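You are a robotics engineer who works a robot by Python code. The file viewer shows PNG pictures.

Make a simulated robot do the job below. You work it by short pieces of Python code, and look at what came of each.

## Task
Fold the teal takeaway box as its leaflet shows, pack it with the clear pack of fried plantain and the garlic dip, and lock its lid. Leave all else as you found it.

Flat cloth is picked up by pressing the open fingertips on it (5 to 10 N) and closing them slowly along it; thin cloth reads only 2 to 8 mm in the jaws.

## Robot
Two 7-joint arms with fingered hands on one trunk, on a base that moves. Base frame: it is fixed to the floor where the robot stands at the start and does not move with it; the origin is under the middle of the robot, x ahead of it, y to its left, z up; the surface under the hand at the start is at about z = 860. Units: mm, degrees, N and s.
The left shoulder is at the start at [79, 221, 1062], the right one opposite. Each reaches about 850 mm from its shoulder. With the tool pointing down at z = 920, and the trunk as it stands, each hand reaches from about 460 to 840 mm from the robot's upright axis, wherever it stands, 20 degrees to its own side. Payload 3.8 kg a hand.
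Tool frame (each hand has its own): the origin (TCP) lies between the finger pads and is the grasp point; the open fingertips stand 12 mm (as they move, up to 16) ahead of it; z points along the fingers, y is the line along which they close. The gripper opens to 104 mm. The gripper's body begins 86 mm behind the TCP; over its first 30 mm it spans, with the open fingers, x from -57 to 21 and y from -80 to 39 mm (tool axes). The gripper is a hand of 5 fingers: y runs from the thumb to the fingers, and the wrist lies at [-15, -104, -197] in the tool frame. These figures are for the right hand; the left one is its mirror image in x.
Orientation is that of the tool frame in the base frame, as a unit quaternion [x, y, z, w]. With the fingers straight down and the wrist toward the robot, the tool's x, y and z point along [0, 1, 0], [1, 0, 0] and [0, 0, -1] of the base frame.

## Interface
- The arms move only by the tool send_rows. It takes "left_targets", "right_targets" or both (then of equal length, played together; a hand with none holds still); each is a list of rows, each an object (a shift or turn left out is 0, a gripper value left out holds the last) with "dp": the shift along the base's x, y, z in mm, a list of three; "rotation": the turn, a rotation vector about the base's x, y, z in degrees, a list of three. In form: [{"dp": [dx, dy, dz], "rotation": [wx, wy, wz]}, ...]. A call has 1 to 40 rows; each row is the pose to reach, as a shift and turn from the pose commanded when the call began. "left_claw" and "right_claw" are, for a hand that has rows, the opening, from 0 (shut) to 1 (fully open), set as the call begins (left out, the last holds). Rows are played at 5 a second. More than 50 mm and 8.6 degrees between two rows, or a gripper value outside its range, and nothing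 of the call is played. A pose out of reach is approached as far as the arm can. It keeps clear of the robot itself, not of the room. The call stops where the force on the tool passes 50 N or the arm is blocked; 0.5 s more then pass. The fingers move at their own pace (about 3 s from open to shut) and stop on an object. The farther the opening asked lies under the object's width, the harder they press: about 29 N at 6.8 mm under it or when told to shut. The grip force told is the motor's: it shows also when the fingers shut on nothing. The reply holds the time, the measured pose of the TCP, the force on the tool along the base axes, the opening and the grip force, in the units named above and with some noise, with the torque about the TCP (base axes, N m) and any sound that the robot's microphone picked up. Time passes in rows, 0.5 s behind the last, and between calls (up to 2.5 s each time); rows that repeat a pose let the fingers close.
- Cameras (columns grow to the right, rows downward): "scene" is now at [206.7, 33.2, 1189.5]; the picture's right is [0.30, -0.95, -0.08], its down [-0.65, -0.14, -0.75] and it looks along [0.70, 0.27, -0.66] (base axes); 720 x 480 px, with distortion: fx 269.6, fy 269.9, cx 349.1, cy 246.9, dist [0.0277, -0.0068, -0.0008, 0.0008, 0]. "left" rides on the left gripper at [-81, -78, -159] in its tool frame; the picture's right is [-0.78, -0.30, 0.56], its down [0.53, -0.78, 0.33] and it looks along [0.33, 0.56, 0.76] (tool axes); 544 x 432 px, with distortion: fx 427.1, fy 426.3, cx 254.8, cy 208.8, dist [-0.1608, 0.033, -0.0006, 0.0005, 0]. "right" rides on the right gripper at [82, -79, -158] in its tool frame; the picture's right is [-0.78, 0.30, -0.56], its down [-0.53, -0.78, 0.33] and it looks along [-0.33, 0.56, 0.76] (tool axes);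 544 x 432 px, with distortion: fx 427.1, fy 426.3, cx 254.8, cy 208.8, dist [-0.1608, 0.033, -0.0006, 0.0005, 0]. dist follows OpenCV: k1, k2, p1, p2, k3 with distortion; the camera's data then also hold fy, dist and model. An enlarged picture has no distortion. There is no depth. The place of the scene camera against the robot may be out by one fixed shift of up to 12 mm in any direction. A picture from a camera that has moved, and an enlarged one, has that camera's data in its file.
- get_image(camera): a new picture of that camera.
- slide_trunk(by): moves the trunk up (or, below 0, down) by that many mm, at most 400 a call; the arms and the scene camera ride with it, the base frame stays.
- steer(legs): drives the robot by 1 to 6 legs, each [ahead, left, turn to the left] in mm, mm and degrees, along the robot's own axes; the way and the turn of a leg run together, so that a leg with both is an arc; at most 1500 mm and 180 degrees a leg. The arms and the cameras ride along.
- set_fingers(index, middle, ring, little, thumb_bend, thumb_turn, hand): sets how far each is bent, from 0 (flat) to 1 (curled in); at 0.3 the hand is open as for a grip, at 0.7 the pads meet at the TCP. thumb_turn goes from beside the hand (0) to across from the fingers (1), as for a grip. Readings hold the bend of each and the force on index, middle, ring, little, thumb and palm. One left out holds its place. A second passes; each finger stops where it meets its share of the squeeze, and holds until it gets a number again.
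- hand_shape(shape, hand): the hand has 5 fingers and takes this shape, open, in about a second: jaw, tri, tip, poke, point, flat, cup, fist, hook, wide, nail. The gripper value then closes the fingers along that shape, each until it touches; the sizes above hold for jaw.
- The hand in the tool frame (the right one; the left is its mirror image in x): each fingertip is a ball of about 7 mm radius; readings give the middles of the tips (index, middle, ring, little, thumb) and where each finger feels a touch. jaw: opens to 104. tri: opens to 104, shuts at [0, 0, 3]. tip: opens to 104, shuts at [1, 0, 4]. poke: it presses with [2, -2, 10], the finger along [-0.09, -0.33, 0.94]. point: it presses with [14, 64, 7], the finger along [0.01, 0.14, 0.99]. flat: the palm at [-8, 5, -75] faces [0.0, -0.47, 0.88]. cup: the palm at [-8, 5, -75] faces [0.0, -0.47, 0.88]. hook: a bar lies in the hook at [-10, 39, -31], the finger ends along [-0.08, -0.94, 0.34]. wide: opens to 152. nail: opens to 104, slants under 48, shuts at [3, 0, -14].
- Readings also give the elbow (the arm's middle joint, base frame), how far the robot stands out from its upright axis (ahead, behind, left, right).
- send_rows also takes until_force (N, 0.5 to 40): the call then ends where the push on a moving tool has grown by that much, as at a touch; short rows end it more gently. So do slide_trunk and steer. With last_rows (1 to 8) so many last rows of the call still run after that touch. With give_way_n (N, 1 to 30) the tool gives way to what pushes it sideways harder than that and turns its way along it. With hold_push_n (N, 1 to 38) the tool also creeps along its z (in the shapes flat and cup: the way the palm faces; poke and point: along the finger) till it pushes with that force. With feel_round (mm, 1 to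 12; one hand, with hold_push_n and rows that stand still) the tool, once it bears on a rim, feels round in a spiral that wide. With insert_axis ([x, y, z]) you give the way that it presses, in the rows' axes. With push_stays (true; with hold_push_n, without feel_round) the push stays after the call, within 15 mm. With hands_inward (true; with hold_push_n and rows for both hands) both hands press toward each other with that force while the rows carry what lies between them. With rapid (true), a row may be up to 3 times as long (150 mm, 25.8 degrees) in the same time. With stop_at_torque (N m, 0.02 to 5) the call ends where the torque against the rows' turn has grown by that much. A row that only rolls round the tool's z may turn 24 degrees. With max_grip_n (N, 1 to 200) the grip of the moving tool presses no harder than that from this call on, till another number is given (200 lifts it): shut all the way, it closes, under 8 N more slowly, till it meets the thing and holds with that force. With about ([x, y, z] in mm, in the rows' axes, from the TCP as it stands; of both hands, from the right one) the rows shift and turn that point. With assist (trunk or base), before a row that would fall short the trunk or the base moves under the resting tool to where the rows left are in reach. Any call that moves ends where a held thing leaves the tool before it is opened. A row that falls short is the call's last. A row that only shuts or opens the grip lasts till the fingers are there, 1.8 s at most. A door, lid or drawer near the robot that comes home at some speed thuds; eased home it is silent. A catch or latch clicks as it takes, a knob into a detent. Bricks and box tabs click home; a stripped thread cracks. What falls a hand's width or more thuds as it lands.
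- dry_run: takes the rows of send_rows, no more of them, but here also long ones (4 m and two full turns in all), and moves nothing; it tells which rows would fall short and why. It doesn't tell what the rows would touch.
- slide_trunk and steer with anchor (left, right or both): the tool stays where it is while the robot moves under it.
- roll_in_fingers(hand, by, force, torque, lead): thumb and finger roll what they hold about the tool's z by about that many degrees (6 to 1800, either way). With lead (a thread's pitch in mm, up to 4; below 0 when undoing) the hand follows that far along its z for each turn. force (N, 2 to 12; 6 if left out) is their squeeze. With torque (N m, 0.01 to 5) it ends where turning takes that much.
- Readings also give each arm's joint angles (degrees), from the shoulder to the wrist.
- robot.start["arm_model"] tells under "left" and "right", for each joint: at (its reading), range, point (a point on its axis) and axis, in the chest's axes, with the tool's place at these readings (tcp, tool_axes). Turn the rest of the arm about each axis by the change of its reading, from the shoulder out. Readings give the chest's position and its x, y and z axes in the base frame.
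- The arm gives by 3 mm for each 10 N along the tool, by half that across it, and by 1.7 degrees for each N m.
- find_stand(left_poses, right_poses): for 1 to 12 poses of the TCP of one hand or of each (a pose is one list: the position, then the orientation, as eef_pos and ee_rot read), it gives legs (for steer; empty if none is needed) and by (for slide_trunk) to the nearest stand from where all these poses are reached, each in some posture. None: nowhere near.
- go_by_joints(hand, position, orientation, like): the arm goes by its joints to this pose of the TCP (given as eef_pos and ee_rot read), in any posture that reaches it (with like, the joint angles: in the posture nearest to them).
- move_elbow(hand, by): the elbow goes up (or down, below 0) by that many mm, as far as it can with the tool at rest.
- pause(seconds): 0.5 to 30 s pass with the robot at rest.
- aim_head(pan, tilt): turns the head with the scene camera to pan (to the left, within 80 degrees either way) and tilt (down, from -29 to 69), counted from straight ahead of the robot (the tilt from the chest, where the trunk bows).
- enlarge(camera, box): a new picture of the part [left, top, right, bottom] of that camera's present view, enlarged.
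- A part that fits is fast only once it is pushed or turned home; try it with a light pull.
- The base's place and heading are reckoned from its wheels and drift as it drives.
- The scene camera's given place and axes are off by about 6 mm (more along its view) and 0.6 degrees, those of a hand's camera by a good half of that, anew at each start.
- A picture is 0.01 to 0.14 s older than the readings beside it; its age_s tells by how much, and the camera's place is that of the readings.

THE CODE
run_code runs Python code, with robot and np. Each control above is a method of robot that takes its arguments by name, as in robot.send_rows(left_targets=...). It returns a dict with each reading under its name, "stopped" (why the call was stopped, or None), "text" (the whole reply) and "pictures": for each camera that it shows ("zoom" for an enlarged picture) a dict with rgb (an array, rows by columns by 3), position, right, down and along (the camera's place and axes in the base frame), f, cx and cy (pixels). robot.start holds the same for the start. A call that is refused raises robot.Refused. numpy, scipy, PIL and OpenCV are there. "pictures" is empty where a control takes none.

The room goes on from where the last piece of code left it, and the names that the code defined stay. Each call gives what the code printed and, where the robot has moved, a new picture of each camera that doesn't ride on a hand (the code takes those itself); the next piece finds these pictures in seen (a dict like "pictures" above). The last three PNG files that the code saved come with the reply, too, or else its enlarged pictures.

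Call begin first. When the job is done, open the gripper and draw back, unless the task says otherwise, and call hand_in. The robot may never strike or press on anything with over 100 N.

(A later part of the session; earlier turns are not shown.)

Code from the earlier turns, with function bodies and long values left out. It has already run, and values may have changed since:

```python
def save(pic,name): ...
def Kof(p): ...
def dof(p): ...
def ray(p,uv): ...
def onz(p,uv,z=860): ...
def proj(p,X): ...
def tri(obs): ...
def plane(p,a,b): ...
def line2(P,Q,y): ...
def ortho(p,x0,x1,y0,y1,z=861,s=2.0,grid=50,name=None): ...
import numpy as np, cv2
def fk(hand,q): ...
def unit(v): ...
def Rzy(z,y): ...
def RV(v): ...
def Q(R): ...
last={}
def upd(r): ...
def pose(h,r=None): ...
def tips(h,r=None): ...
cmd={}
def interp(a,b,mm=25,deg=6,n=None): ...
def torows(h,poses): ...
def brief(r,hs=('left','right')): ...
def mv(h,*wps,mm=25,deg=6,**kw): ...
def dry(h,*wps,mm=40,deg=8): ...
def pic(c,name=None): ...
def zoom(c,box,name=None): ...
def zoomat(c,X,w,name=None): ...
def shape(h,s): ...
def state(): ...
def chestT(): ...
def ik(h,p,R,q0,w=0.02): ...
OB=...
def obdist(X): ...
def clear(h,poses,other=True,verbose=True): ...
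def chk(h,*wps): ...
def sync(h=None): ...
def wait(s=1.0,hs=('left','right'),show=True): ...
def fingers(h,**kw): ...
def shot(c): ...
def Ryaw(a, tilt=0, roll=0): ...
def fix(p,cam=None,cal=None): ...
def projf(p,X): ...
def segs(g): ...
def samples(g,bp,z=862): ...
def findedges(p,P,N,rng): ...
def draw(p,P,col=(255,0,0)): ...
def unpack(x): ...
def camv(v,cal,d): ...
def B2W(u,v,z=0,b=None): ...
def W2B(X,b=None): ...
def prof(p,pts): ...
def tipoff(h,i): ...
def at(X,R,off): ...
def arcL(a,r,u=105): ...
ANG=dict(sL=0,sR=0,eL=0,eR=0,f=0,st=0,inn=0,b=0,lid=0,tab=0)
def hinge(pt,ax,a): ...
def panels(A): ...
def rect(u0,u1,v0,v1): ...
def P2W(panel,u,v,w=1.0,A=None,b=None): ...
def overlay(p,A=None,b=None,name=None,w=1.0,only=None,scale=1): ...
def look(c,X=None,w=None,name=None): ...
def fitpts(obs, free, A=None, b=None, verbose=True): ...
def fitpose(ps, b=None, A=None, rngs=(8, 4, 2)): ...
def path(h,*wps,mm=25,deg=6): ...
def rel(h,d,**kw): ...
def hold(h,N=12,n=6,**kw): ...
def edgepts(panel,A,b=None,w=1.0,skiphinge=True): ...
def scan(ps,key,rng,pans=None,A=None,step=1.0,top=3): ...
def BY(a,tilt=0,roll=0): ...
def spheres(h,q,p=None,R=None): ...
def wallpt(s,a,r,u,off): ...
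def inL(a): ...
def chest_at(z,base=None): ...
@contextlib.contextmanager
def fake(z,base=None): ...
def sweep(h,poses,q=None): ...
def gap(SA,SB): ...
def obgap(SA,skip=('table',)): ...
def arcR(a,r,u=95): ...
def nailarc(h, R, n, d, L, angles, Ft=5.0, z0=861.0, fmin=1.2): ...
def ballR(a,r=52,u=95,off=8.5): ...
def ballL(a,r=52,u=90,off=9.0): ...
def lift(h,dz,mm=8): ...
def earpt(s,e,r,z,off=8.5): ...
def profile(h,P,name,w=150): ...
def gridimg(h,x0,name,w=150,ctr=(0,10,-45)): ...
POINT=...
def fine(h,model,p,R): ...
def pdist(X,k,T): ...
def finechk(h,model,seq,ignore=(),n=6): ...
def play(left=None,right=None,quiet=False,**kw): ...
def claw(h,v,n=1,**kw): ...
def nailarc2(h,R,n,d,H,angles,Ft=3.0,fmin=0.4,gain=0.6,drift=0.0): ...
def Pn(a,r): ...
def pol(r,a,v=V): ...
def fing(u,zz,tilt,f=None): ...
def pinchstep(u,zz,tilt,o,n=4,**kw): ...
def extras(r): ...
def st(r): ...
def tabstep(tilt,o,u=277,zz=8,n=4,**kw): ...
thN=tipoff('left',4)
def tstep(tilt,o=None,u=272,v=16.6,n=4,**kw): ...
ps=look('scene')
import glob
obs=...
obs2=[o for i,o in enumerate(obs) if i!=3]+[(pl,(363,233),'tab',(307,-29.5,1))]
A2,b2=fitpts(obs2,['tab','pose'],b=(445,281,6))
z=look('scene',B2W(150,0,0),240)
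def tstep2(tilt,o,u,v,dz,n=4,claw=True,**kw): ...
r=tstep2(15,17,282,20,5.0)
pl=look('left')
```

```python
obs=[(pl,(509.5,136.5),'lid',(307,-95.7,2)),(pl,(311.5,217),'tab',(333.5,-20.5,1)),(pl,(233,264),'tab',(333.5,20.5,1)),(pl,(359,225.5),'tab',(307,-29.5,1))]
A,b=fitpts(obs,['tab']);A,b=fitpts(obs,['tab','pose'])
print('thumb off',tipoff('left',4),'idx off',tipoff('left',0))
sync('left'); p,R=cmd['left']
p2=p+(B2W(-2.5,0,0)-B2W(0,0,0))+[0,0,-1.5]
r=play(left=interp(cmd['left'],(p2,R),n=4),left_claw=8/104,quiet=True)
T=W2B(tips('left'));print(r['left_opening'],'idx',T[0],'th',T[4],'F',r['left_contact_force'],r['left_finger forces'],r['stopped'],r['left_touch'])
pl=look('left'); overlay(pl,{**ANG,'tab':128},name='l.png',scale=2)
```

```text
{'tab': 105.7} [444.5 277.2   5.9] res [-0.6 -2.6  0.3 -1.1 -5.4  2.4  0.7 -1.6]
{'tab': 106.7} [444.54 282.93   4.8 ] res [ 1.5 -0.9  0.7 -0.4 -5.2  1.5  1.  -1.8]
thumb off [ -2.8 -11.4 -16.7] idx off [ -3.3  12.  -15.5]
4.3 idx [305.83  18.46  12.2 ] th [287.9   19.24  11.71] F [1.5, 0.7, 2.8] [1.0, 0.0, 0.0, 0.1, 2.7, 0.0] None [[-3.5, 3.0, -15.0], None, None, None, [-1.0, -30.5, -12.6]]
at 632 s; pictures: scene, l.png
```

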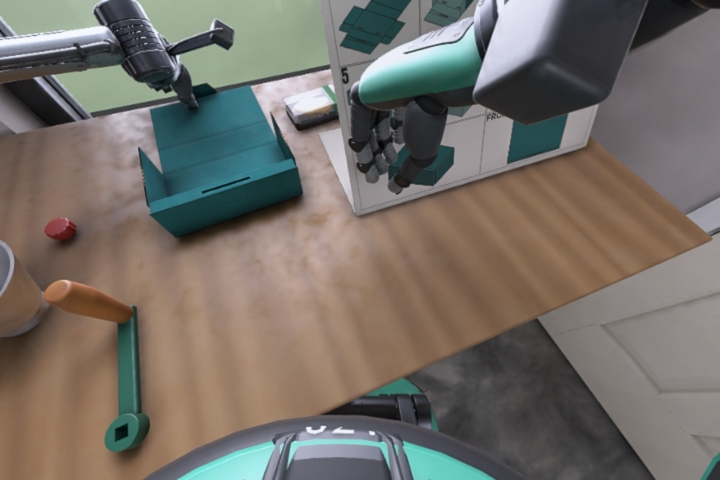

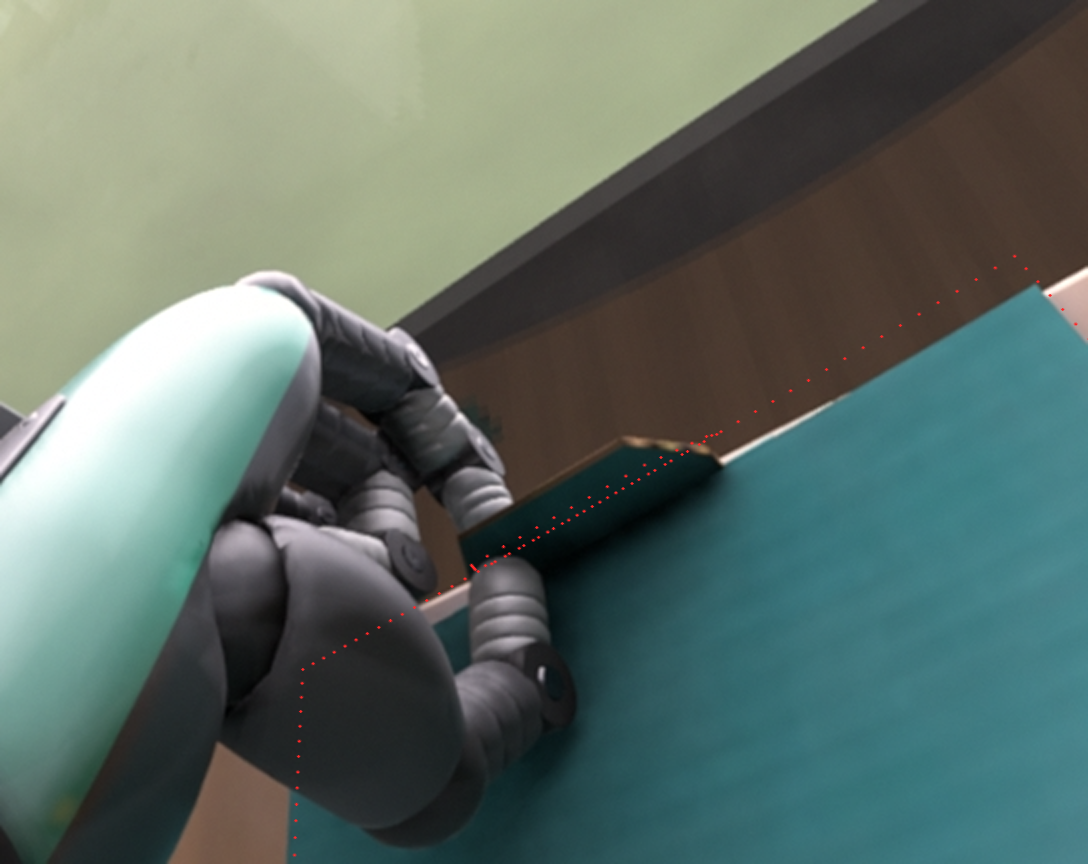

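```python
r=rel('left',[0,0,5],quiet=True); print(r['stopped'],r['left_contact_force'])
claw('left',36/104,4)
print(W2B(tips('left'))[[0,4]])
lift('left',35)
pl=look('left'); save(pl,'l.png')
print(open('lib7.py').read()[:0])
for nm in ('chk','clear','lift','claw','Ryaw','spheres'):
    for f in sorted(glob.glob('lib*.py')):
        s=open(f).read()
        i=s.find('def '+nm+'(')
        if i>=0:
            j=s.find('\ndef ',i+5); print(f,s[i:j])
```

```text
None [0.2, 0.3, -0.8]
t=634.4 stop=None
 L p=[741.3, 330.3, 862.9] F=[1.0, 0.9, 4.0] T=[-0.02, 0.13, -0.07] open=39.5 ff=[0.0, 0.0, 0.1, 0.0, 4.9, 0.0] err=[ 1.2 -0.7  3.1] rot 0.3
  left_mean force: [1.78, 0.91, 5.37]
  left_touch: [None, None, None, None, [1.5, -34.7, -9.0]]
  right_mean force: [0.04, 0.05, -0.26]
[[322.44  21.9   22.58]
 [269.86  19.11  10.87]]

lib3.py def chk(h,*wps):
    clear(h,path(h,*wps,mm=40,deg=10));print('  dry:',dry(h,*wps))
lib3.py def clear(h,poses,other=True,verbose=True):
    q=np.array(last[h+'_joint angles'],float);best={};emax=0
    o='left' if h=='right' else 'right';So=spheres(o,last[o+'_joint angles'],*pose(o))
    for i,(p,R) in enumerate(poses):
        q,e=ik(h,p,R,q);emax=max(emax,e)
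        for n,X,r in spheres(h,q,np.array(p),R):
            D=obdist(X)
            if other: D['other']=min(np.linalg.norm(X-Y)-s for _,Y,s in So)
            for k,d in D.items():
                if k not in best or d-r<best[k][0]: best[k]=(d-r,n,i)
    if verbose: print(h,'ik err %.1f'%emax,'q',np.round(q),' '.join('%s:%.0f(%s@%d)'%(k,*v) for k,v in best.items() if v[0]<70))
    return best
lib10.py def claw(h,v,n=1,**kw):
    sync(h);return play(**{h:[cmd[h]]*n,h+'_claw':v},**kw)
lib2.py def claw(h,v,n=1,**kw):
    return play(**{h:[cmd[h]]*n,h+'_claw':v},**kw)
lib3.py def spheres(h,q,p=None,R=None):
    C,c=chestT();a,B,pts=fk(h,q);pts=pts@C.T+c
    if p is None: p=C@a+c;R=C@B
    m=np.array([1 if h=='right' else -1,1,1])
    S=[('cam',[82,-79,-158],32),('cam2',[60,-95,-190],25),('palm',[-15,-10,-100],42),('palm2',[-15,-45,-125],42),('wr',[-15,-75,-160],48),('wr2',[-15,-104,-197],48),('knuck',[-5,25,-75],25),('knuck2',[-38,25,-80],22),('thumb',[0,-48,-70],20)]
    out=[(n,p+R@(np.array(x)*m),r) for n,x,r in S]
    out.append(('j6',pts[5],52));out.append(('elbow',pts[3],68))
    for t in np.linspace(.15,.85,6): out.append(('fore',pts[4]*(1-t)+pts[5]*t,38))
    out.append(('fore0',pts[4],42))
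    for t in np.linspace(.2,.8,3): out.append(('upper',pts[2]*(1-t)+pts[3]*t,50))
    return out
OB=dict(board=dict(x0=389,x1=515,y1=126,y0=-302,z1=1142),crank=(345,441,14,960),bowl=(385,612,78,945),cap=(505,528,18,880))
at 636 s; pictures: scene, l.png
```

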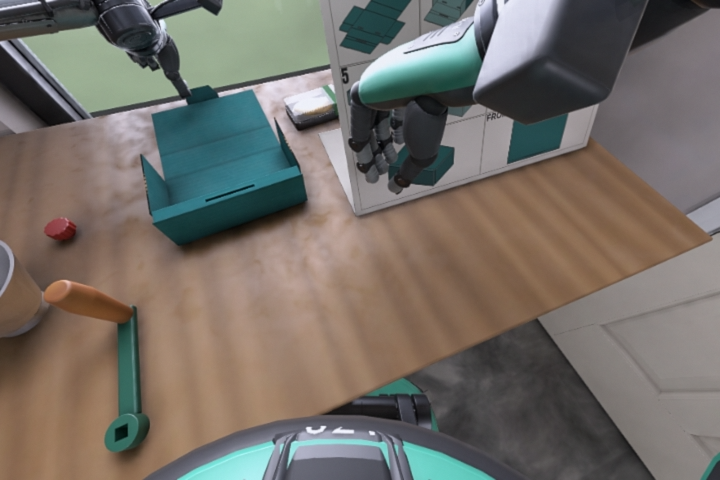

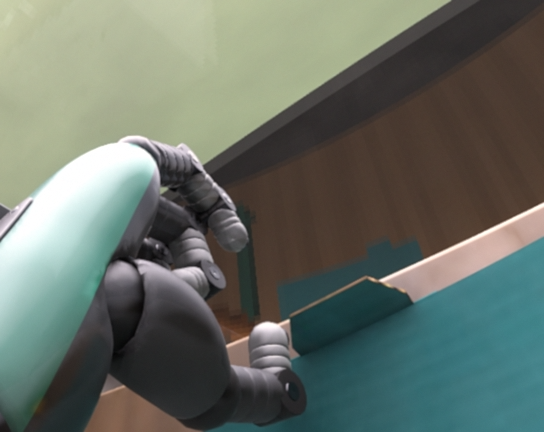

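```python
print(OB)
z=look('scene',B2W(130,0,0),220,'s.png')
obs=[(pl,(368,277),'tab',(333.5,-20.5,1)),(pl,(290,317),'tab',(333.5,20.5,1)),(pl,(412,302),'tab',(307,-29.5,1)),(pl,(298,355),'tab',(307,29.5,1))]
A,b=fitpts(obs,['tab','pose'],b=(425,277,6))
b=fitpose([pl,z],b=b,A={**ANG,'tab':A['tab']})
overlay(pl,{**ANG,'tab':A['tab']},b,'l.png',scale=2);overlay(z,{**ANG,'tab':A['tab']},b,'s2.png')
```

```text
{'board': {'x0': 376, 'x1': 512, 'y1': 122, 'y0': -302, 'z1': 1140}, 'crank': (326, 427, 16, 960), 'bowl': (368, 558, 76, 940), 'cap': (477, 510, 18, 884)}
{'tab': 77.0} [422.28 275.76   5.56] res [-2.1  0.1 -4.1  0.5  1.6  0.6  5.1 -1.3]
pose [420.19 276.09   5.85] n 76 med 0.74
at 636 s; pictures: s.png, l.png, s2.png
```

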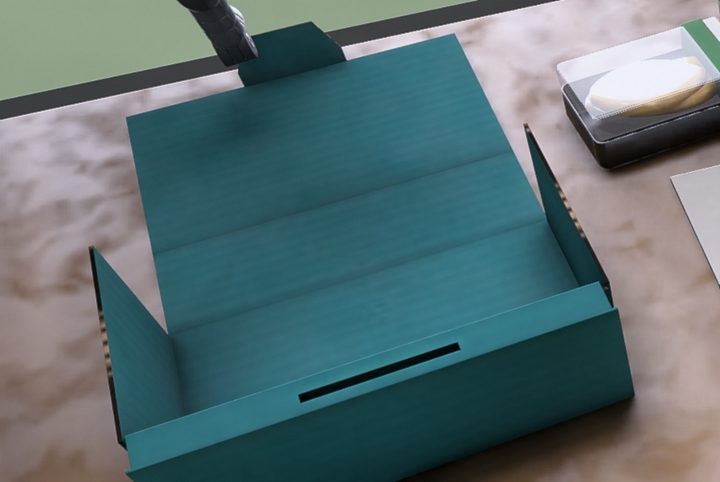

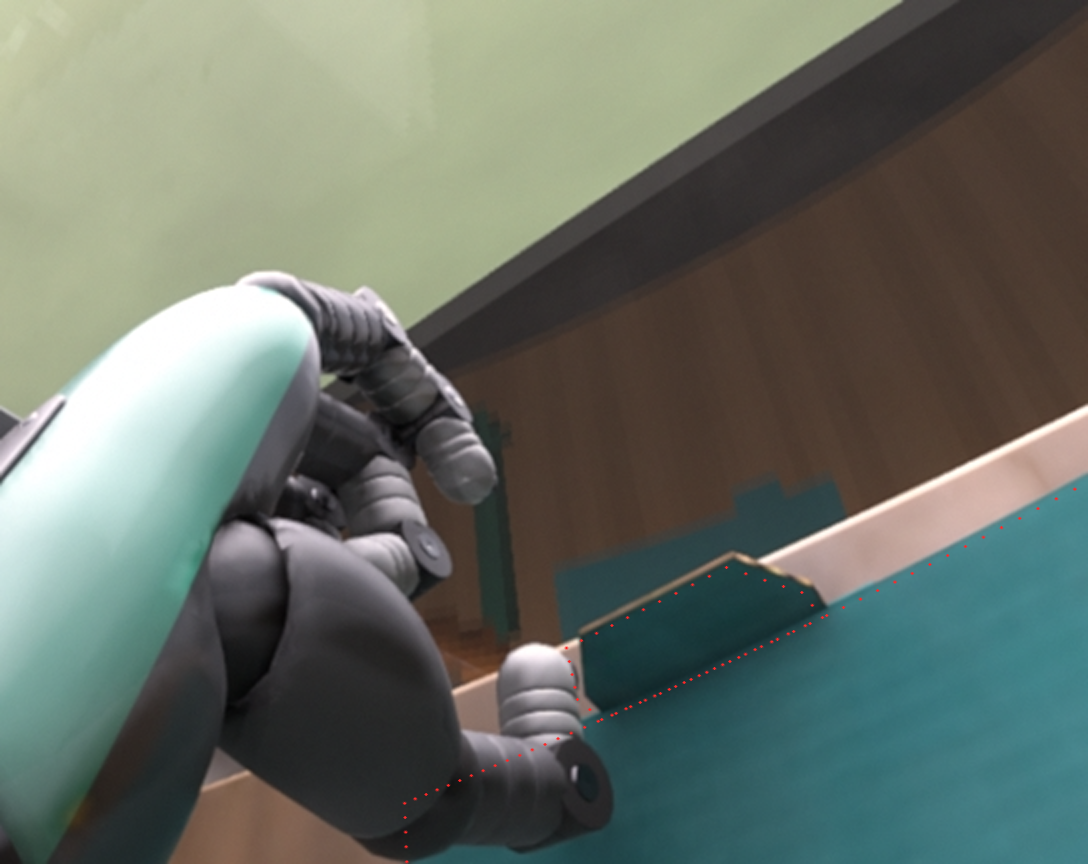

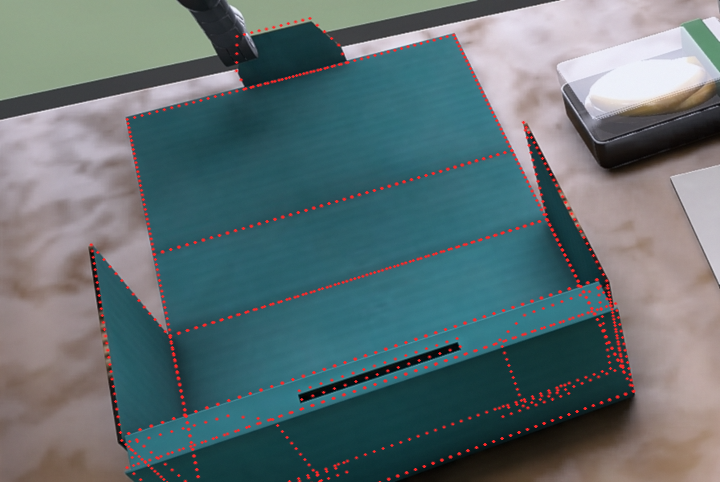

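```python
bp=np.array([421.3,276.0,5.8]); ANG['tab']=75
PT=np.array([14,64,7.])
for hd,tl,u,v in [(20,0,100,0),(35,0,100,10),(35,-8,100,10),(50,0,100,20),(50,-8,100,20),(50,8,100,20),(65,0,95,25)]:
    R=BY(hd,tl); P=at(B2W(u,v,2),R,PT); U=at(B2W(u,v,80),R,PT)
    print('--',hd,tl,u,v,P[0])
    finechk('right',POINT,[(P[0],R,{})],ignore=[(n,'base') for n in('i0','i1','iD')])
    chk('right',(np.array([380,190,1000.]),R),U,P)
```

```text
-- 20 0 100 0 [469.26 245.65 869.  ]
  fine: inn:-4(tM@0) st:-4(tM@0) table:1(i0@0) eR:11(tM@0) f:11(tM@0) sR:17(lP@0)
right ik err 0.0 q [100.  17. -95. 108.  58. -61.  54.] board:39(wr@7) table:19(thumb@7) other:48(knuck@5)
  dry: every row is in reach
-- 35 0 100 10 [480.48 243.64 869.  ]
  fine: table:1(i0@0) inn:6(tM@0) st:7(tM@0) eR:15(tM@0) sR:22(lP@0) b:22(i0@0)
right ik err 0.0 q [ 98.  18. -92. 102.  69. -54.  30.] board:14(wr@8) table:19(thumb@8) other:39(knuck@6)
  dry: every row is in reach
-- 35 -8 100 10 [481.69 244.68 877.84]
  fine: table:1(i0@0) inn:17(tM@0) st:17(tM@0) b:21(i0@0) base:27(tn@0) sR:27(lP@0)
right ik err 0.0 q [101.  13. -92.  95.  78. -61.  25.] board:23(j6@8) table:31(thumb@8) other:26(knuck@6)
  dry: every row is in reach
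-- 50 0 100 20 [494.37 245.2  869.  ]
  fine: table:1(i0@0) inn:21(tM@0) b:22(i0@0) st:22(tM@0) base:23(tn@0) eR:28(tM@0)
right ik err 0.0 q [ 95.  16. -89.  94.  83. -53.   2.] board:-17(j6@8) table:19(thumb@8) other:24(knuck2@6)
  dry: every row is in reach
-- 50 -8 100 20 [495.27 246.52 877.84]
  fine: table:1(i0@0) b:21(i0@0) base:27(tn@0) inn:29(tM@0) st:30(tM@0) sR:36(rD@0)
right ik err 0.0 q [ 98.  10. -89.  88.  86. -61.   2.] board:2(j6@8) table:31(thumb@8) other:11(knuck2@6)
  dry: every row is in reach
-- 50 8 100 20 [494.18 244.91 860.02]
  fine: table:1(i0@0) inn:12(t2@0) st:12(t2@0) eR:17(t2@0) base:18(tn@0) b:22(i0@0)
right ik err 0.0 q [ 91.  21. -89.  99.  79. -44.   2.] board:-27(j6@8) table:7(thumb@8) other:37(knuck2@6)
  dry: every row is in reach
-- 65 0 95 25 [505.46 245.43 869.  ]
  fine: table:1(i0@0) base:23(tn@0) b:26(i0@0) sR:31(t2@0) inn:34(tM@0) st:35(tM@0)
right ik err 0.0 q [ 92.  13. -85.  84.  95. -57. -24.] board:-33(j6@10) table:19(thumb@10) other:10(knuck2@8)
  dry: every row is in reach
at 636 s; pictures: scene
```

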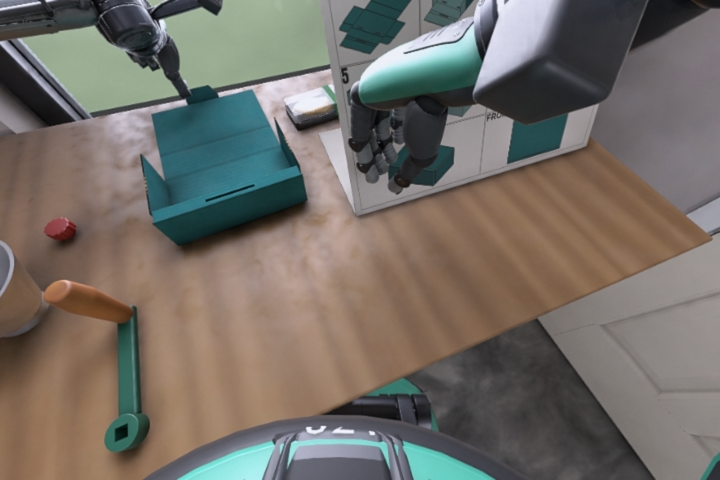

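```python
PB=np.array([14,63,1.])
R=BY(10,6); P=at(B2W(-9.5,10,28),R,PB); U=at(B2W(-25,10,90),R,PB); U2=at(B2W(-25,10,28),R,PB)
print(P[0],pose('right')[0])
finechk('right',POINT,[(P[0],R,{})])
chk('right',(np.array([330,170,990.]),R),U,U2,P)
# left hand tab path
def tpose(tilt,sep,u=280,v=12,dz=0):
    zz=9.3+max(0,26*np.sin(np.radians(tilt-10)))-dz
    return at(B2W(u,v,zz),BY(3,tilt),np.array([-2,-sep/2,-15.0]))
LS=[tpose(11,48),tpose(17,38),tpose(21,30),tpose(26,21)]
chk('left',(LS[0][0]+[0,0,35],LS[0][1]),*LS)
SA,_,_=sweep('left',LS);SB,_,_=sweep('right',path('right',(np.array([330,170,990.]),R),U,U2,P)[-3:]);print(gap(SA,SB))
```

```text
[354.26 254.43 882.41] [329.4 107.5 987.7]
  fine: f:2(i0@0) st:9(iD@0) inn:18(i0@0) base:21(i0@0) table:21(i0@0) eL:34(i0@0)
right ik err 3.3 q [ 106.   18. -100.  134.   44.  -77.   89.] table:30(thumb@6)
  dry: right hand would fall short: row 2 (row 2: joint 4 at its end (1 is at the shoulder); short by 28.0 mm and 7.0 degrees; another posture of the arm reaches the last pose; with assist the robot looks for a place from which the rows are in reach)
left ik err 0.0 q [  99.   55. -104.  105.   19.  -74.   99.] table:14(thumb@4)
  dry: every row is in reach
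(98, 'j6', 'knuck')
at 636 s; pictures: scene
```

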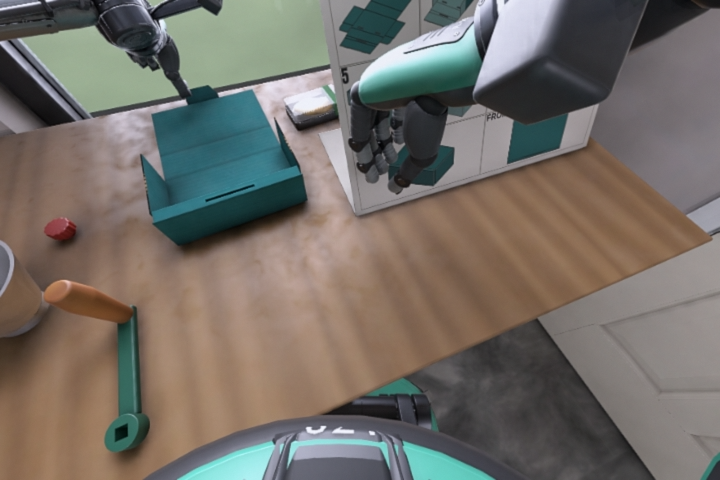

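```python
for hd,tl in [(25,3),(35,3),(25,-3)]:
    R=BY(hd,tl); P=at(B2W(-9.5,10,28),R,PB); U=at(B2W(-16,0,85),R,PB); U2=at(B2W(-16,10,28),R,PB)
    print('--',hd,tl,P[0]);finechk('right',POINT,[(P[0],R,{})])
    chk('right',(np.array([345,170,975.]),R),U,U2,P)
```

```text
-- 25 3 [363.92 240.72 885.7 ]
  fine: f:2(i0@0) st:7(i2@0) inn:18(i0@0) base:21(i0@0) table:21(i0@0) eL:34(i0@0)
right ik err 0.0 q [ 99.  27. -94. 132.  51. -66.  63.] board:59(knuck2@1) table:35(thumb@5)
  dry: every row is in reach
-- 35 3 [372.32 233.25 885.7 ]
  fine: f:2(i0@0) st:6(i2@0) inn:18(i0@0) base:21(i0@0) table:21(i0@0) eR:28(lP@0)
right ik err 0.0 q [ 97.  31. -92. 130.  58. -59.  46.] board:59(knuck2@1) table:35(thumb@5)
  dry: every row is in reach
-- 25 -3 [364.01 240.78 892.3 ]
  fine: f:1(iD@0) st:4(i2@0) inn:17(iD@0) base:21(i0@0) table:21(i0@0) eL:34(i1@0)
right ik err 0.0 q [103.  24. -93. 128.  61. -68.  60.] board:54(knuck2@1) table:44(thumb@5)
  dry: every row is in reach
at 636 s; pictures: scene
```

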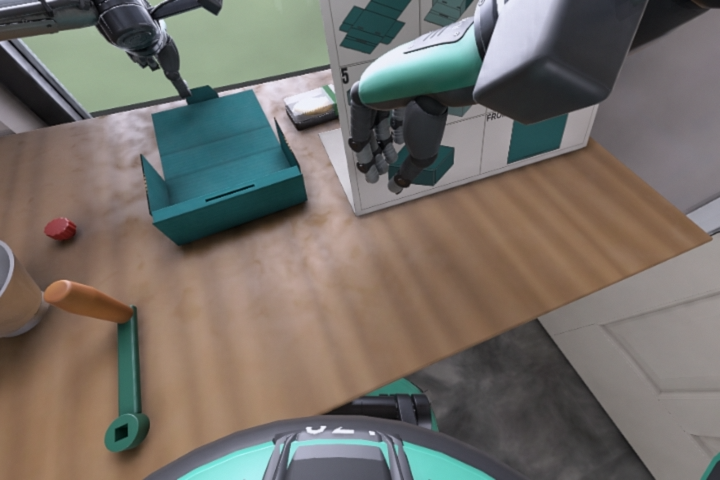

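```python
R=BY(25,3); P=at(B2W(-9.0,10,28),R,PB); U=at(B2W(-18,0,85),R,PB); U2=at(B2W(-18,10,28),R,PB)
mv('right',(np.array([345,170,975.]),R),quiet=True)
shape('right','point')
mv('right',U,U2,quiet=True); r=mv('right',P,mm=4)
print(W2B(tips('right')))
pr=look('right'); overlay(pr,name='r.png',scale=2)
```

```text
t=640.9 stop=None
 R p=[364.5, 240.7, 885.1] F=[-0.5, -0.7, -0.6] T=[0.0, -0.01, -0.01] open=96.3 ff=[0.1, 0.0, 0.0, 0.0, 0.0, 0.1] err=[ 0.1 -0.1 -0.6] rot 0.3
[[ -9.27   9.96  28.7 ]
 [-65.25 -42.41  81.71]
 [-62.08 -57.7   87.38]
 [-56.07 -69.03  90.69]
 [-40.59  -1.13  53.77]]
at 641 s; pictures: scene, r.png
```

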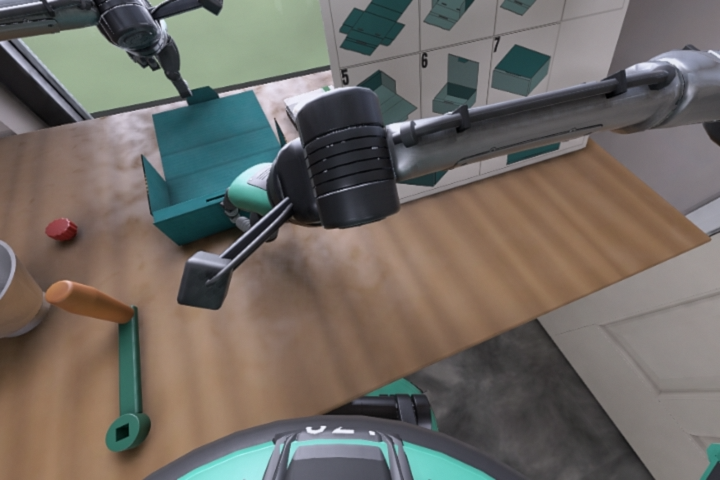

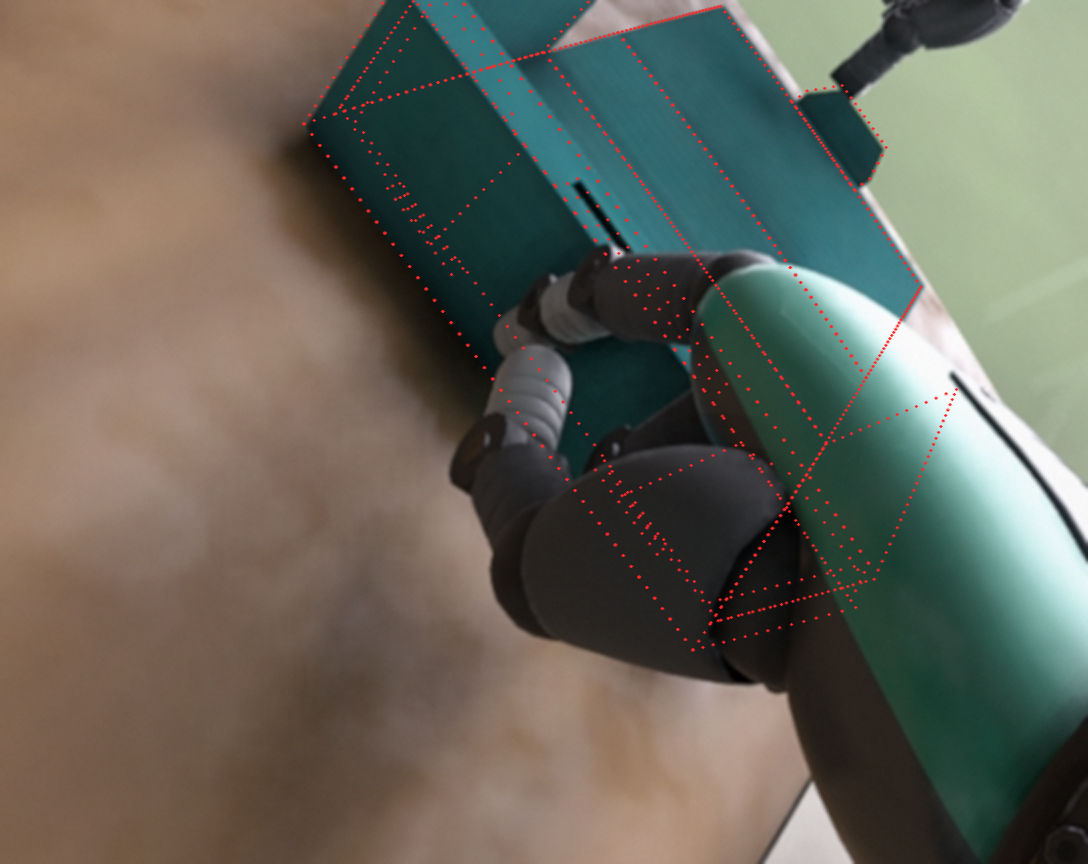

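```python
io=tipoff('left',0);to=tipoff('left',4);print(io,to)
R=BY(3,13.5)
def ip(u,z,v=10): return at(B2W(u,v,z),R,io)
print(W2B(ip(328,24)[0]+R@to))
mv('left',ip(330,60),quiet=True); mv('left',ip(330,25),mm=10,quiet=True)
r=mv('left',ip(312,24.5),ip(303,24),mm=3)
print(W2B(tips('left'))[[0,4]], last['right_finger forces'])
pl=look('left'); overlay(pl,{**ANG,'tab':120},name='l.png',scale=2)
pr=look('right',B2W(307,0,15),150); overlay(pr,{**ANG,'tab':120},name='r.png')
```

```text
[ -1.5  26.  -13.5] [ -2.1 -27.7 -15.3]
[275.47   6.65  13.21]
t=645.4 stop=None
 L p=[700.3, 315.3, 865.5] F=[0.9, -0.2, 0.0] T=[0.0, -0.01, -0.03] open=37.1 ff=[1.4, 0.1, 0.0, 0.0, 0.1, 0.0] err=[0.7 0.6 0.7] rot 0.2
  left_touch: [[1.9, 20.5, -9.6], None, None, None, None]
  right_touch: [[11.4, 69.2, 1.0], None, None, None, None]
[[303.97   9.91  25.36]
 [252.39   6.92  14.81]] [1.1, 0.1, 0.0, 0.0, 0.1, 0.0]
at 646 s; pictures: scene, l.png, r.png
```

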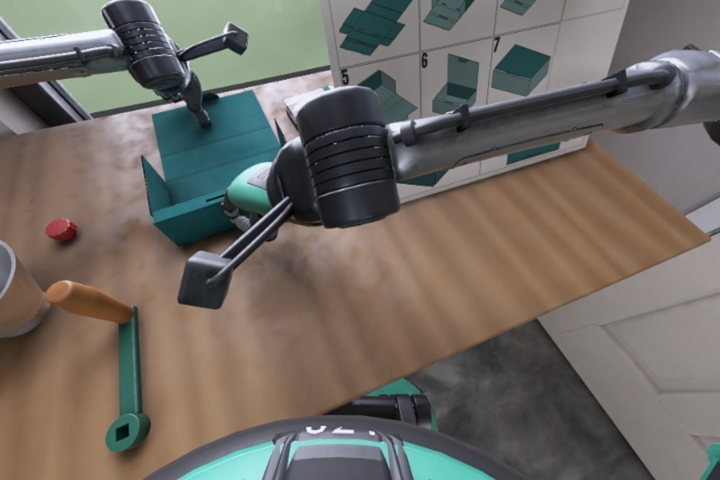

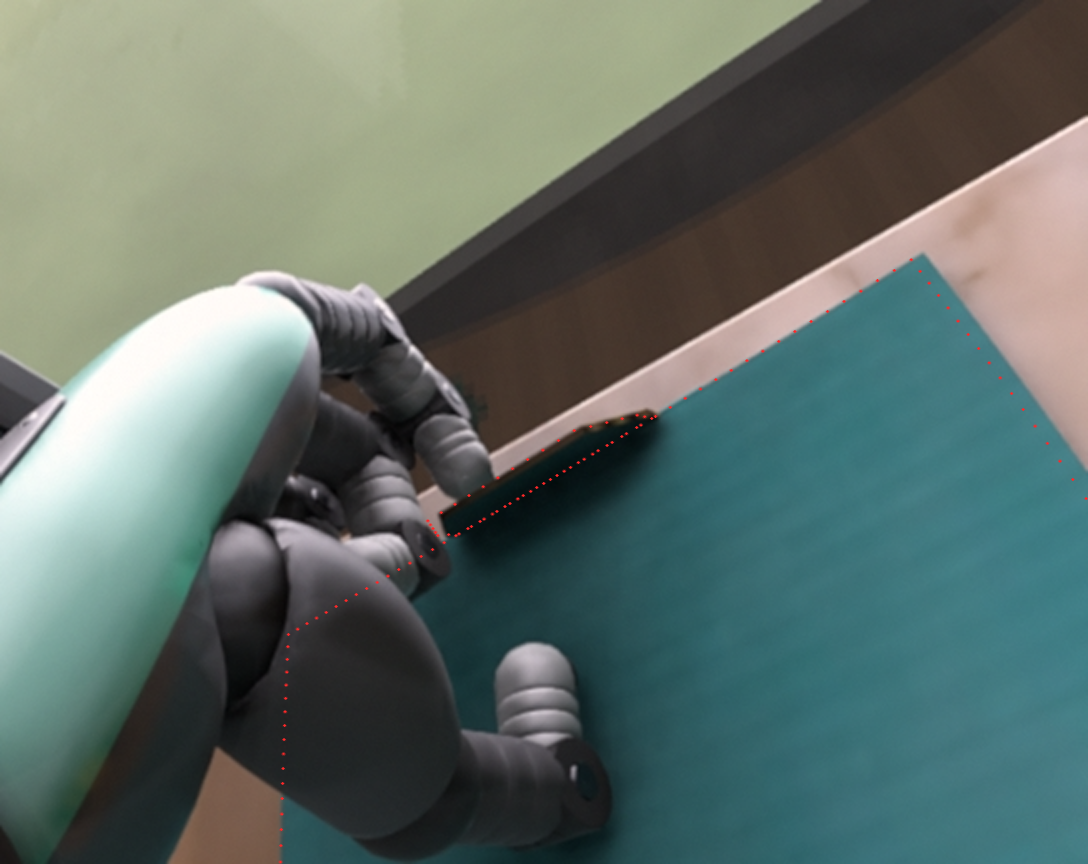

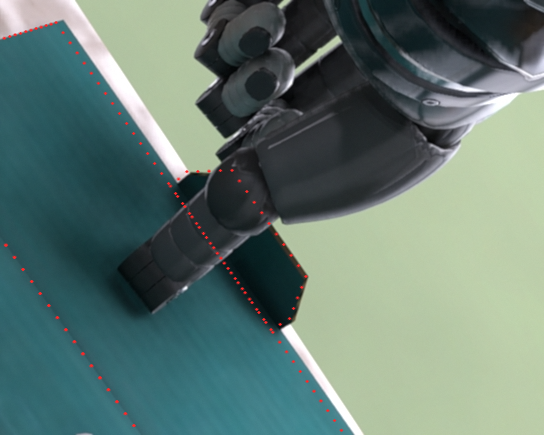

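```python
r=mv('left',ip(299.7,23),mm=2,quiet=True)
print(W2B(tips('left'))[[0,4]], last['left_finger forces'])
pl=look('left',B2W(300,-10,10),200); overlay(pl,{**ANG,'tab':130},name='l0.png')
r=mv('left',ip(312,25),ip(328,26),mm=5,quiet=True)
mv('left',ip(330,55),quiet=True)
pl=look('left',B2W(307,-10,10),260); overlay(pl,{**ANG,'tab':90},name='l.png')
pr=look('right',B2W(307,0,15),150); overlay(pr,{**ANG,'tab':90},name='r.png')
```

```text
[[299.88   8.62  23.16]
 [249.36   4.9   12.67]] [1.3, 0.0, 0.1, 0.1, 0.1, 0.0]
at 649 s; pictures: scene, l0.png, l.png, r.png
```

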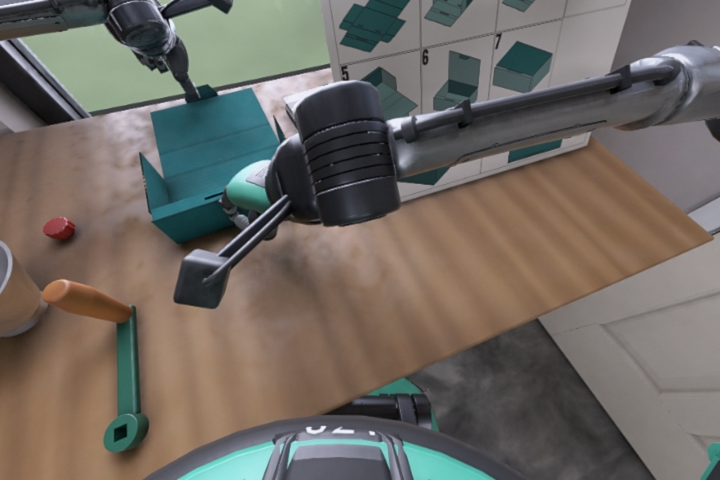

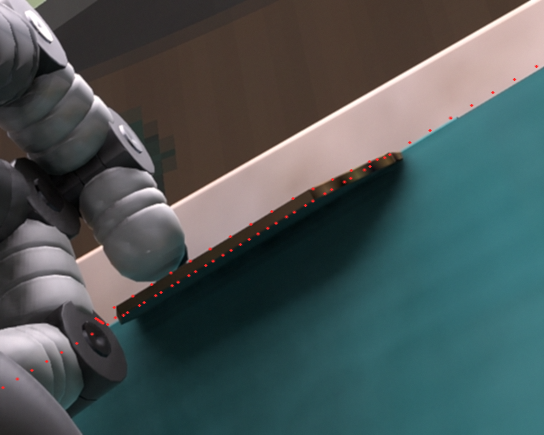

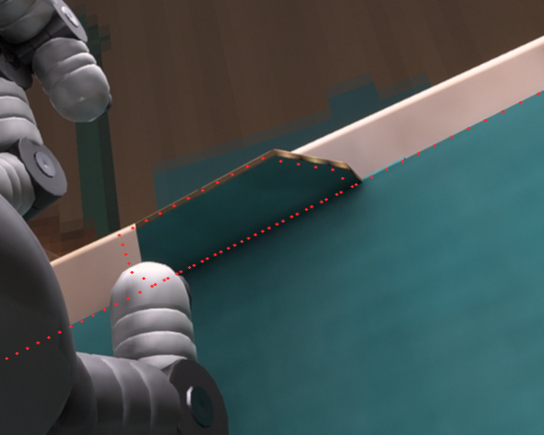

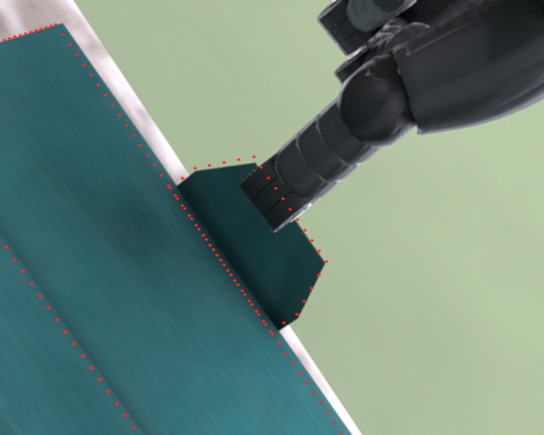

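```python
ANG['tab']=90
obs=[(pl,(277,151),'tab',(333.5,-20.5,1)),(pl,(135,227),'tab',(333.5,20.5,1)),(pl,(362,181),'tab',(308,-29.5,1)),(pl,(347,163),'tab',(317,-29.5,1)),
(pr,(255,163),'tab',(333.5,20.5,1)),(pr,(325,263),'tab',(333.5,-20.5,1)),(pr,(178,186),'tab',(308,29.5,1)),(pr,(280,329),'tab',(308,-29.5,1)),(pr,(63,23),'lid',(307,95.7,1))]
A,b=fitpts(obs,['tab','pose']);A,b=fitpts(obs,['tab','lid','pose'])
print(robot.start['arm_model']['left'])
print(last['left_joint angles'])
```

```text
{'tab': 92.0} [421.89 281.47   4.29] res [-4.   2.9 -7.7  0.7 -2.4 -2.3 -4.4  1.5  3.6 -0.1  5.3  5.   0.6  5.1 -2.4  6.7  1.2  6.5]
{'tab': 92.6, 'lid': -0.2} [422.34 283.17   4.01] res [-3.8  3.  -7.2 -0.2 -2.6 -2.7 -4.5  1.3  2.5  0.3  3.9  5.3 -0.2  5.3 -3.6  6.8  1.1  6.9]
{'at': [53.62, 55.63, -3.61, 138.98, 65.61, -114.93, 45.5], 'range': [[-66.0, 170.0], [-23.0, 147.0], [-147.0, 147.0], [2.0, 144.0], [-164.0, 164.0], [-115.0, 115.0], [-172.0, 172.0]], 'point': [[39.2, 152.1, 0.1], [39.2, 221.1, 0.1], [79.1, 293.4, -29.2], [190.8, 461.1, -74.7], [221.3, 408.5, 15.8], [237.5, 264.4, 185.3], [280.3, 264.4, 150.7]], 'axis': [[0.0, -1.0, 0.0], [0.5925, 0.0, 0.8056], [-0.4547, -0.8255, 0.3344], [0.6263, -0.5633, -0.5388], [-0.0725, 0.6461, -0.7598], [-0.4482, -0.7017, -0.5539], [-0.7774, 0.0001, 0.629]], 'slides': [False, False, False, False, False, False, False], 'tcp': [386.6, 249.4, 19.3], 'tool_axes': [[-0.0006, 1.0, -0.0008], [0.9702, 0.0008, 0.2423], [0.2423, -0.0007, -0.9702]]}
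[103.5, 52.9, -98.6, 97.1, 40.0, -72.5, 84.3]
at 649 s; pictures: none, as the robot has not moved
```

```python
ANG['tab']=91
bp=np.array([422.0,277.5,5.4])
b_old=bp.copy()
bp=np.array([475.0,282.5,5.0])
print('corner',B2W(307,95.7,0),B2W(307,-95.7,0))
PBL=np.array([-14,63,1.])
def liftpose(th,hd=-80,tl=30,r=168,vt=82,drop=30):
    # tip ball: contact with the left edge at radius r; tip lies 'drop' under the lid plane at first, 9 behind it when upright
    t=np.radians(th);c=np.array([127.5+r*np.cos(t),r*np.sin(t)])
    n=np.array([np.sin(t),-np.cos(t)])
    tip=c+n*9+np.array([0,-(drop-9)])
    return at(B2W(tip[0],vt,tip[1]),BY(hd,tl),PBL)
for hd,tl in[(-90,30),(-80,30),(-70,30)]:
    LS=[liftpose(t,hd,tl) for t in(0,20,40,60,80,100)]
    print('--',hd,tl,LS[0][0],LS[-1][0])
    pre=(LS[0][0]+[0,40,100],LS[0][1])
    chk('left',pre,*LS)
    SA,_,_=sweep('left',path('left',pre,*LS));print('max x',max(X[0]+r for S in SA for n,X,r in S))
    for h2,t2,u,v in[(20,-8,100,45),(28,-6,100,45)]:
        R=BY(h2,t2); P=at(B2W(u,v,2),R,PT); U=at(B2W(u,v,80),R,PT)
        SB,e,_=sweep('right',path('right',U,P));print('   gap',gap(SA[-12:],SB[-1:]),obgap(SB))
for h2,t2,u,v in[(20,-8,100,45),(28,-6,100,45)]:
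    R=BY(h2,t2); P=at(B2W(u,v,2),R,PT); U=at(B2W(u,v,80),R,PT)
    finechk('right',POINT,[(P[0],R,{})],ignore=[(n,'base') for n in('i0','i1','iD')]);print(dry('right',at(B2W(-20,10,90),R,PT),U,P))
bp=b_old
```

```text
corner [772.49 404.59 860.  ] [789.17 213.92 860.  ]
-- -90 30 [771.38 446.01 799.37] [583.78 429.6  975.38]
left ik err 30.6 q [ 74.  92. -65.  95. 156. -64. -80.] table:-20(thumb@12) crank:60(upper@12) bowl:13(elbow@12)
  dry: left hand would fall short: row 11, 12, 13, 14, 15, 16, 17, 18 (row 11: the arm is stretched; short by 5.0 mm and 2.0 degrees; another posture of the arm reaches the last pose; with assist the robot looks for a place from which the rows are in reach)
max x 829.6328737826968
   gap (89, 'elbow', 'cam') (38, 'board', 'fore')
   gap (112, 'elbow', 'cam') (25, 'board', 'fore')
-- -80 30 [761.5  446.75 799.37] [573.91 430.34 975.38]
left ik err 6.2 q [ 79. 100. -72. 105. 156. -51. -76.] table:-21(palm@11) crank:59(upper@11) bowl:8(elbow@11)
  dry: left hand would fall short: row 13, 14 (row 13: the arm is stretched; short by 36.0 mm and 0.0 degrees; another posture of the arm reaches the last pose; with assist the robot looks for a place from which the rows are in reach)
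max x 815.4572670355857
   gap (115, 'knuck', 'cam') (38, 'board', 'fore')
   gap (123, 'knuck', 'palm') (25, 'board', 'fore')
-- -70 30 [751.65 445.76 799.37] [564.05 429.35 975.38]
left ik err 0.1 q [ 82. 107. -75. 116. 153. -38. -69.] table:-21(palm@10) bowl:12(elbow@10)
  dry: every row is in reach
max x 800.3327979769249
   gap (104, 'knuck', 'cam') (38, 'board', 'fore')
   gap (120, 'knuck', 'palm') (25, 'board', 'fore')
  fine: table:1(i0@0) inn:8(tM@0) st:9(tM@0) b:21(i0@0) f:22(tM@0) base:27(tn@0)
right hand would fall short: row 7 (row 7: the arm would meet the other arm; short by 22.0 mm and 0.0 degrees; another posture of the arm reaches the last pose; with assist the robot looks for a place from which the rows are in reach)
  fine: table:1(i0@0) inn:9(tM@0) st:10(tM@0) b:21(i0@0) f:24(tM@0) base:26(tn@0)
right hand would fall short: row 7 (row 7: the arm would meet the other arm; short by 22.0 mm and 0.0 degrees; another posture of the arm reaches the last pose; with assist the robot looks for a place from which the rows are in reach)
at 649 s; pictures: scene
```

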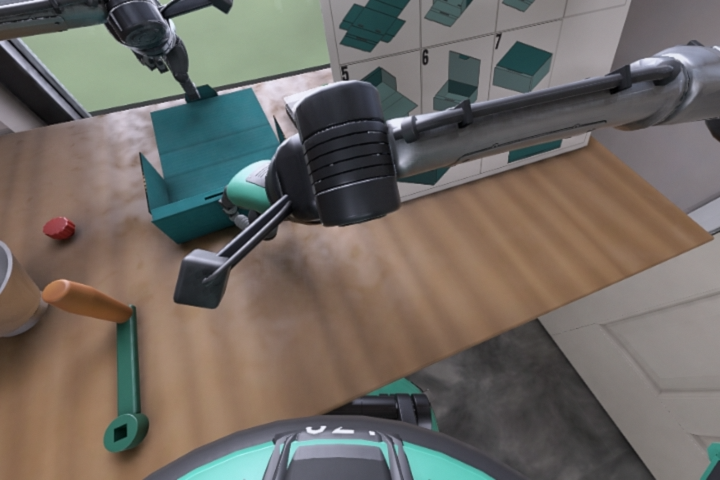

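```python
mv('left',(np.array([700,390,960.]),BY(0,10)),quiet=True)
r=shape('left','hook')
for i in range(5): print(tipoff('left',i))
print({k:v for k,v in last.items() if 'left' in k and ('bend' in k or 'finger' in k)})
pl=look('left',name='l.png'); pr=look('right',pose('left')[0]+[0,0,30],260,name='r.png'); ps=look('scene',pose('left')[0]+[0,0,30],200,name='s.png')
```

```text
[ -7.6  32.4 -15.4]
[10.3 36.8 -9.9]
[ 28.4  33.3 -13.9]
[ 46.3  24.6 -27.9]
[-48.9  48.6 -42.8]
{'left_bend': [0.59, 0.52, 0.55, 0.63, 0.77, 0.17], 'left_finger forces': [0.0, 0.0, 0.0, 0.0, 0.0, 0.0], 'left_fingertips': [[-7.6, 32.4, -15.4], [10.3, 36.8, -9.9], [28.4, 33.3, -13.9], [46.3, 24.6, -27.9], [-48.9, 48.6, -42.8]]}
at 652 s; pictures: scene, l.png, r.png, s.png
```

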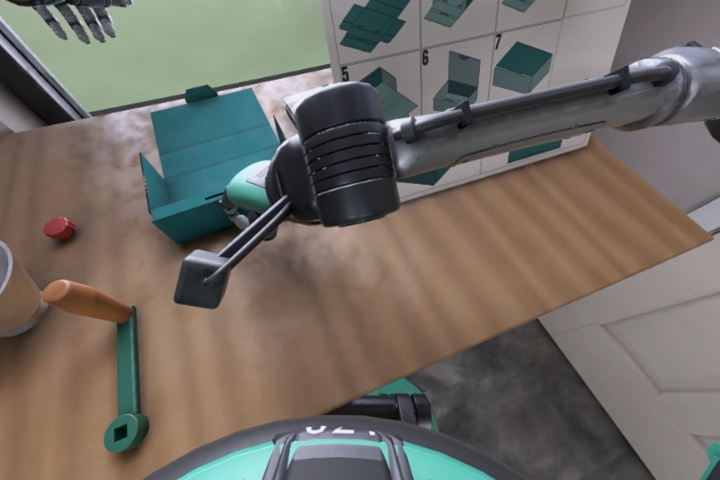

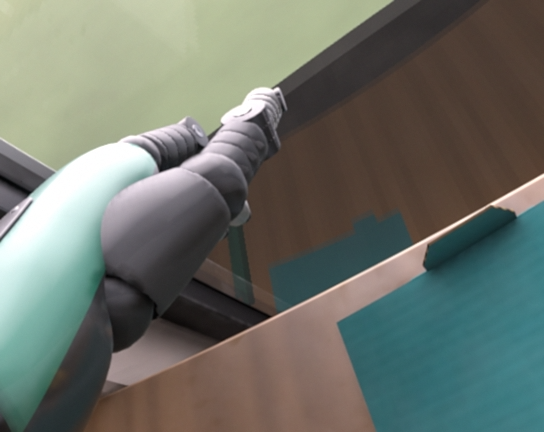

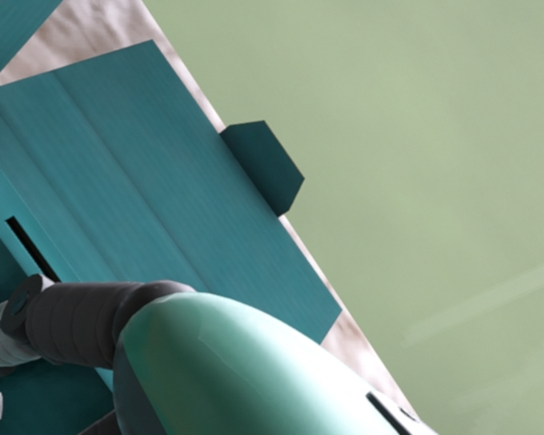

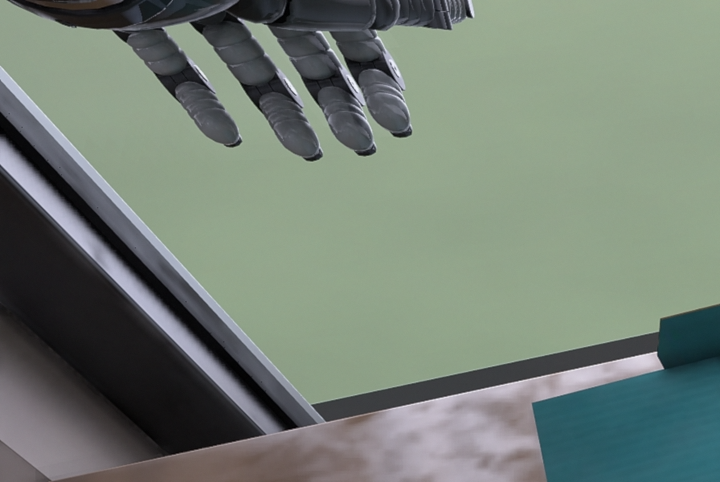

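```python
r=fingers('left',thumb_bend=0.1,thumb_turn=0.0)
for i in range(5): print(tipoff('left',i))
HO=tipoff('left',0)
b_old=bp.copy()
bp=np.array([471.0,282.0,5.0])
def hookpose(ph,v=52,r=None):
    t=np.radians(ph);r=np.interp(ph,[0,8,30],[170,166,158]) if r is None else r
    c=np.array([127.5+r*np.cos(t)+8.5*np.sin(t),r*np.sin(t)-8.5*np.cos(t)])
    return at(B2W(c[0],v,c[1]),BY(np.interp(ph,[20,95],[0,-40]),np.interp(ph,[20,95],[10,-15])),HO)
LS=[hookpose(t) for t in(-2,20,40,60,80,95,106)]
print('ball0',LS[0][0]+LS[0][1]@HO,'rim',B2W(307,52,0))
pre=[(LS[0][0]+[28,0,70],LS[0][1]),(LS[0][0]+[28,0,0],LS[0][1])]
chk('left',*pre,*LS)
SA,_,_=sweep('left',path('left',*pre,*LS));print('max x',max(X[0]+r for S in SA for n,X,r in S))
for h2,t2,u,v in[(20,-8,100,45),(28,-6,100,35),(28,-6,95,20),(35,-3,100,30)]:
    R=BY(h2,t2); P=at(B2W(u,v,2),R,PT); U=at(B2W(u,v,80),R,PT)
    SB,e,_=sweep('right',path('right',U,P));print(h2,t2,u,v,'gap',gap(SA[8:],SB[-1:]),obgap(SB))
    finechk('right',POINT+[(n,-x[0],x[1],x[2],r) for n,x,r in [('palm',[-15,-10,-100],42),('palm2',[-15,-45,-125],42),('wr',[-15,-75,-160],48),('knuck',[-5,25,-75],25)]],[(P[0],R,{'b':90,'lid':28})],ignore=[(n,'base') for n in('i0','i1','iD')],n=8)
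bp=b_old
look('left',name='l.png');
```

```text
[ -8.2  33.  -17.2]
[10.3 36.8 -9.9]
[ 27.9  30.8 -14.4]
[ 46.7  21.5 -29.8]
[-80.9  27.8 -51.6]
ball0 [762.44 359.7  845.57] rim [772.3  360.56 860.  ]
left ik err 0.0 q [118.  75. -87. 117.  92. -86.  27.] table:16(thumb@4)
  dry: every row is in reach
max x 796.4395325613687
20 -8 100 45 gap (3, 'thumb', 'wr') (40, 'board', 'fore')
  fine: tab:-19(palm2@0) lid:-6(palm@0) table:1(i0@0) inn:8(tM@0) st:9(tM@0) b:18(iD@0) f:22(tM@0) base:27(tn@0)
28 -6 100 35 gap (11, 'cam', 'knuck2') (24, 'board', 'fore')
  fine: tab:-17(palm2@0) lid:-8(palm@0) table:1(i0@0) inn:9(tM@0) st:10(tM@0) b:18(iD@0) f:24(tM@0) base:26(tn@0)
28 -6 95 20 gap (19, 'cam', 'knuck2') (19, 'board', 'fore')
  fine: tab:-3(palm2@0) lid:-3(palm@0) table:1(i0@0) inn:5(tM@0) st:5(tM@0) f:19(tM@0) b:23(iD@0) base:26(tn@0)
35 -3 100 30 gap (9, 'cam', 'knuck2') (7, 'board', 'fore')
  fine: lid:-8(palm@0) tab:-4(palm2@0) table:1(i0@0) inn:10(tM@0) st:10(tM@0) b:19(iD@0) base:25(tn@0) f:25(tM@0)
at 653 s; pictures: scene, l.png
```

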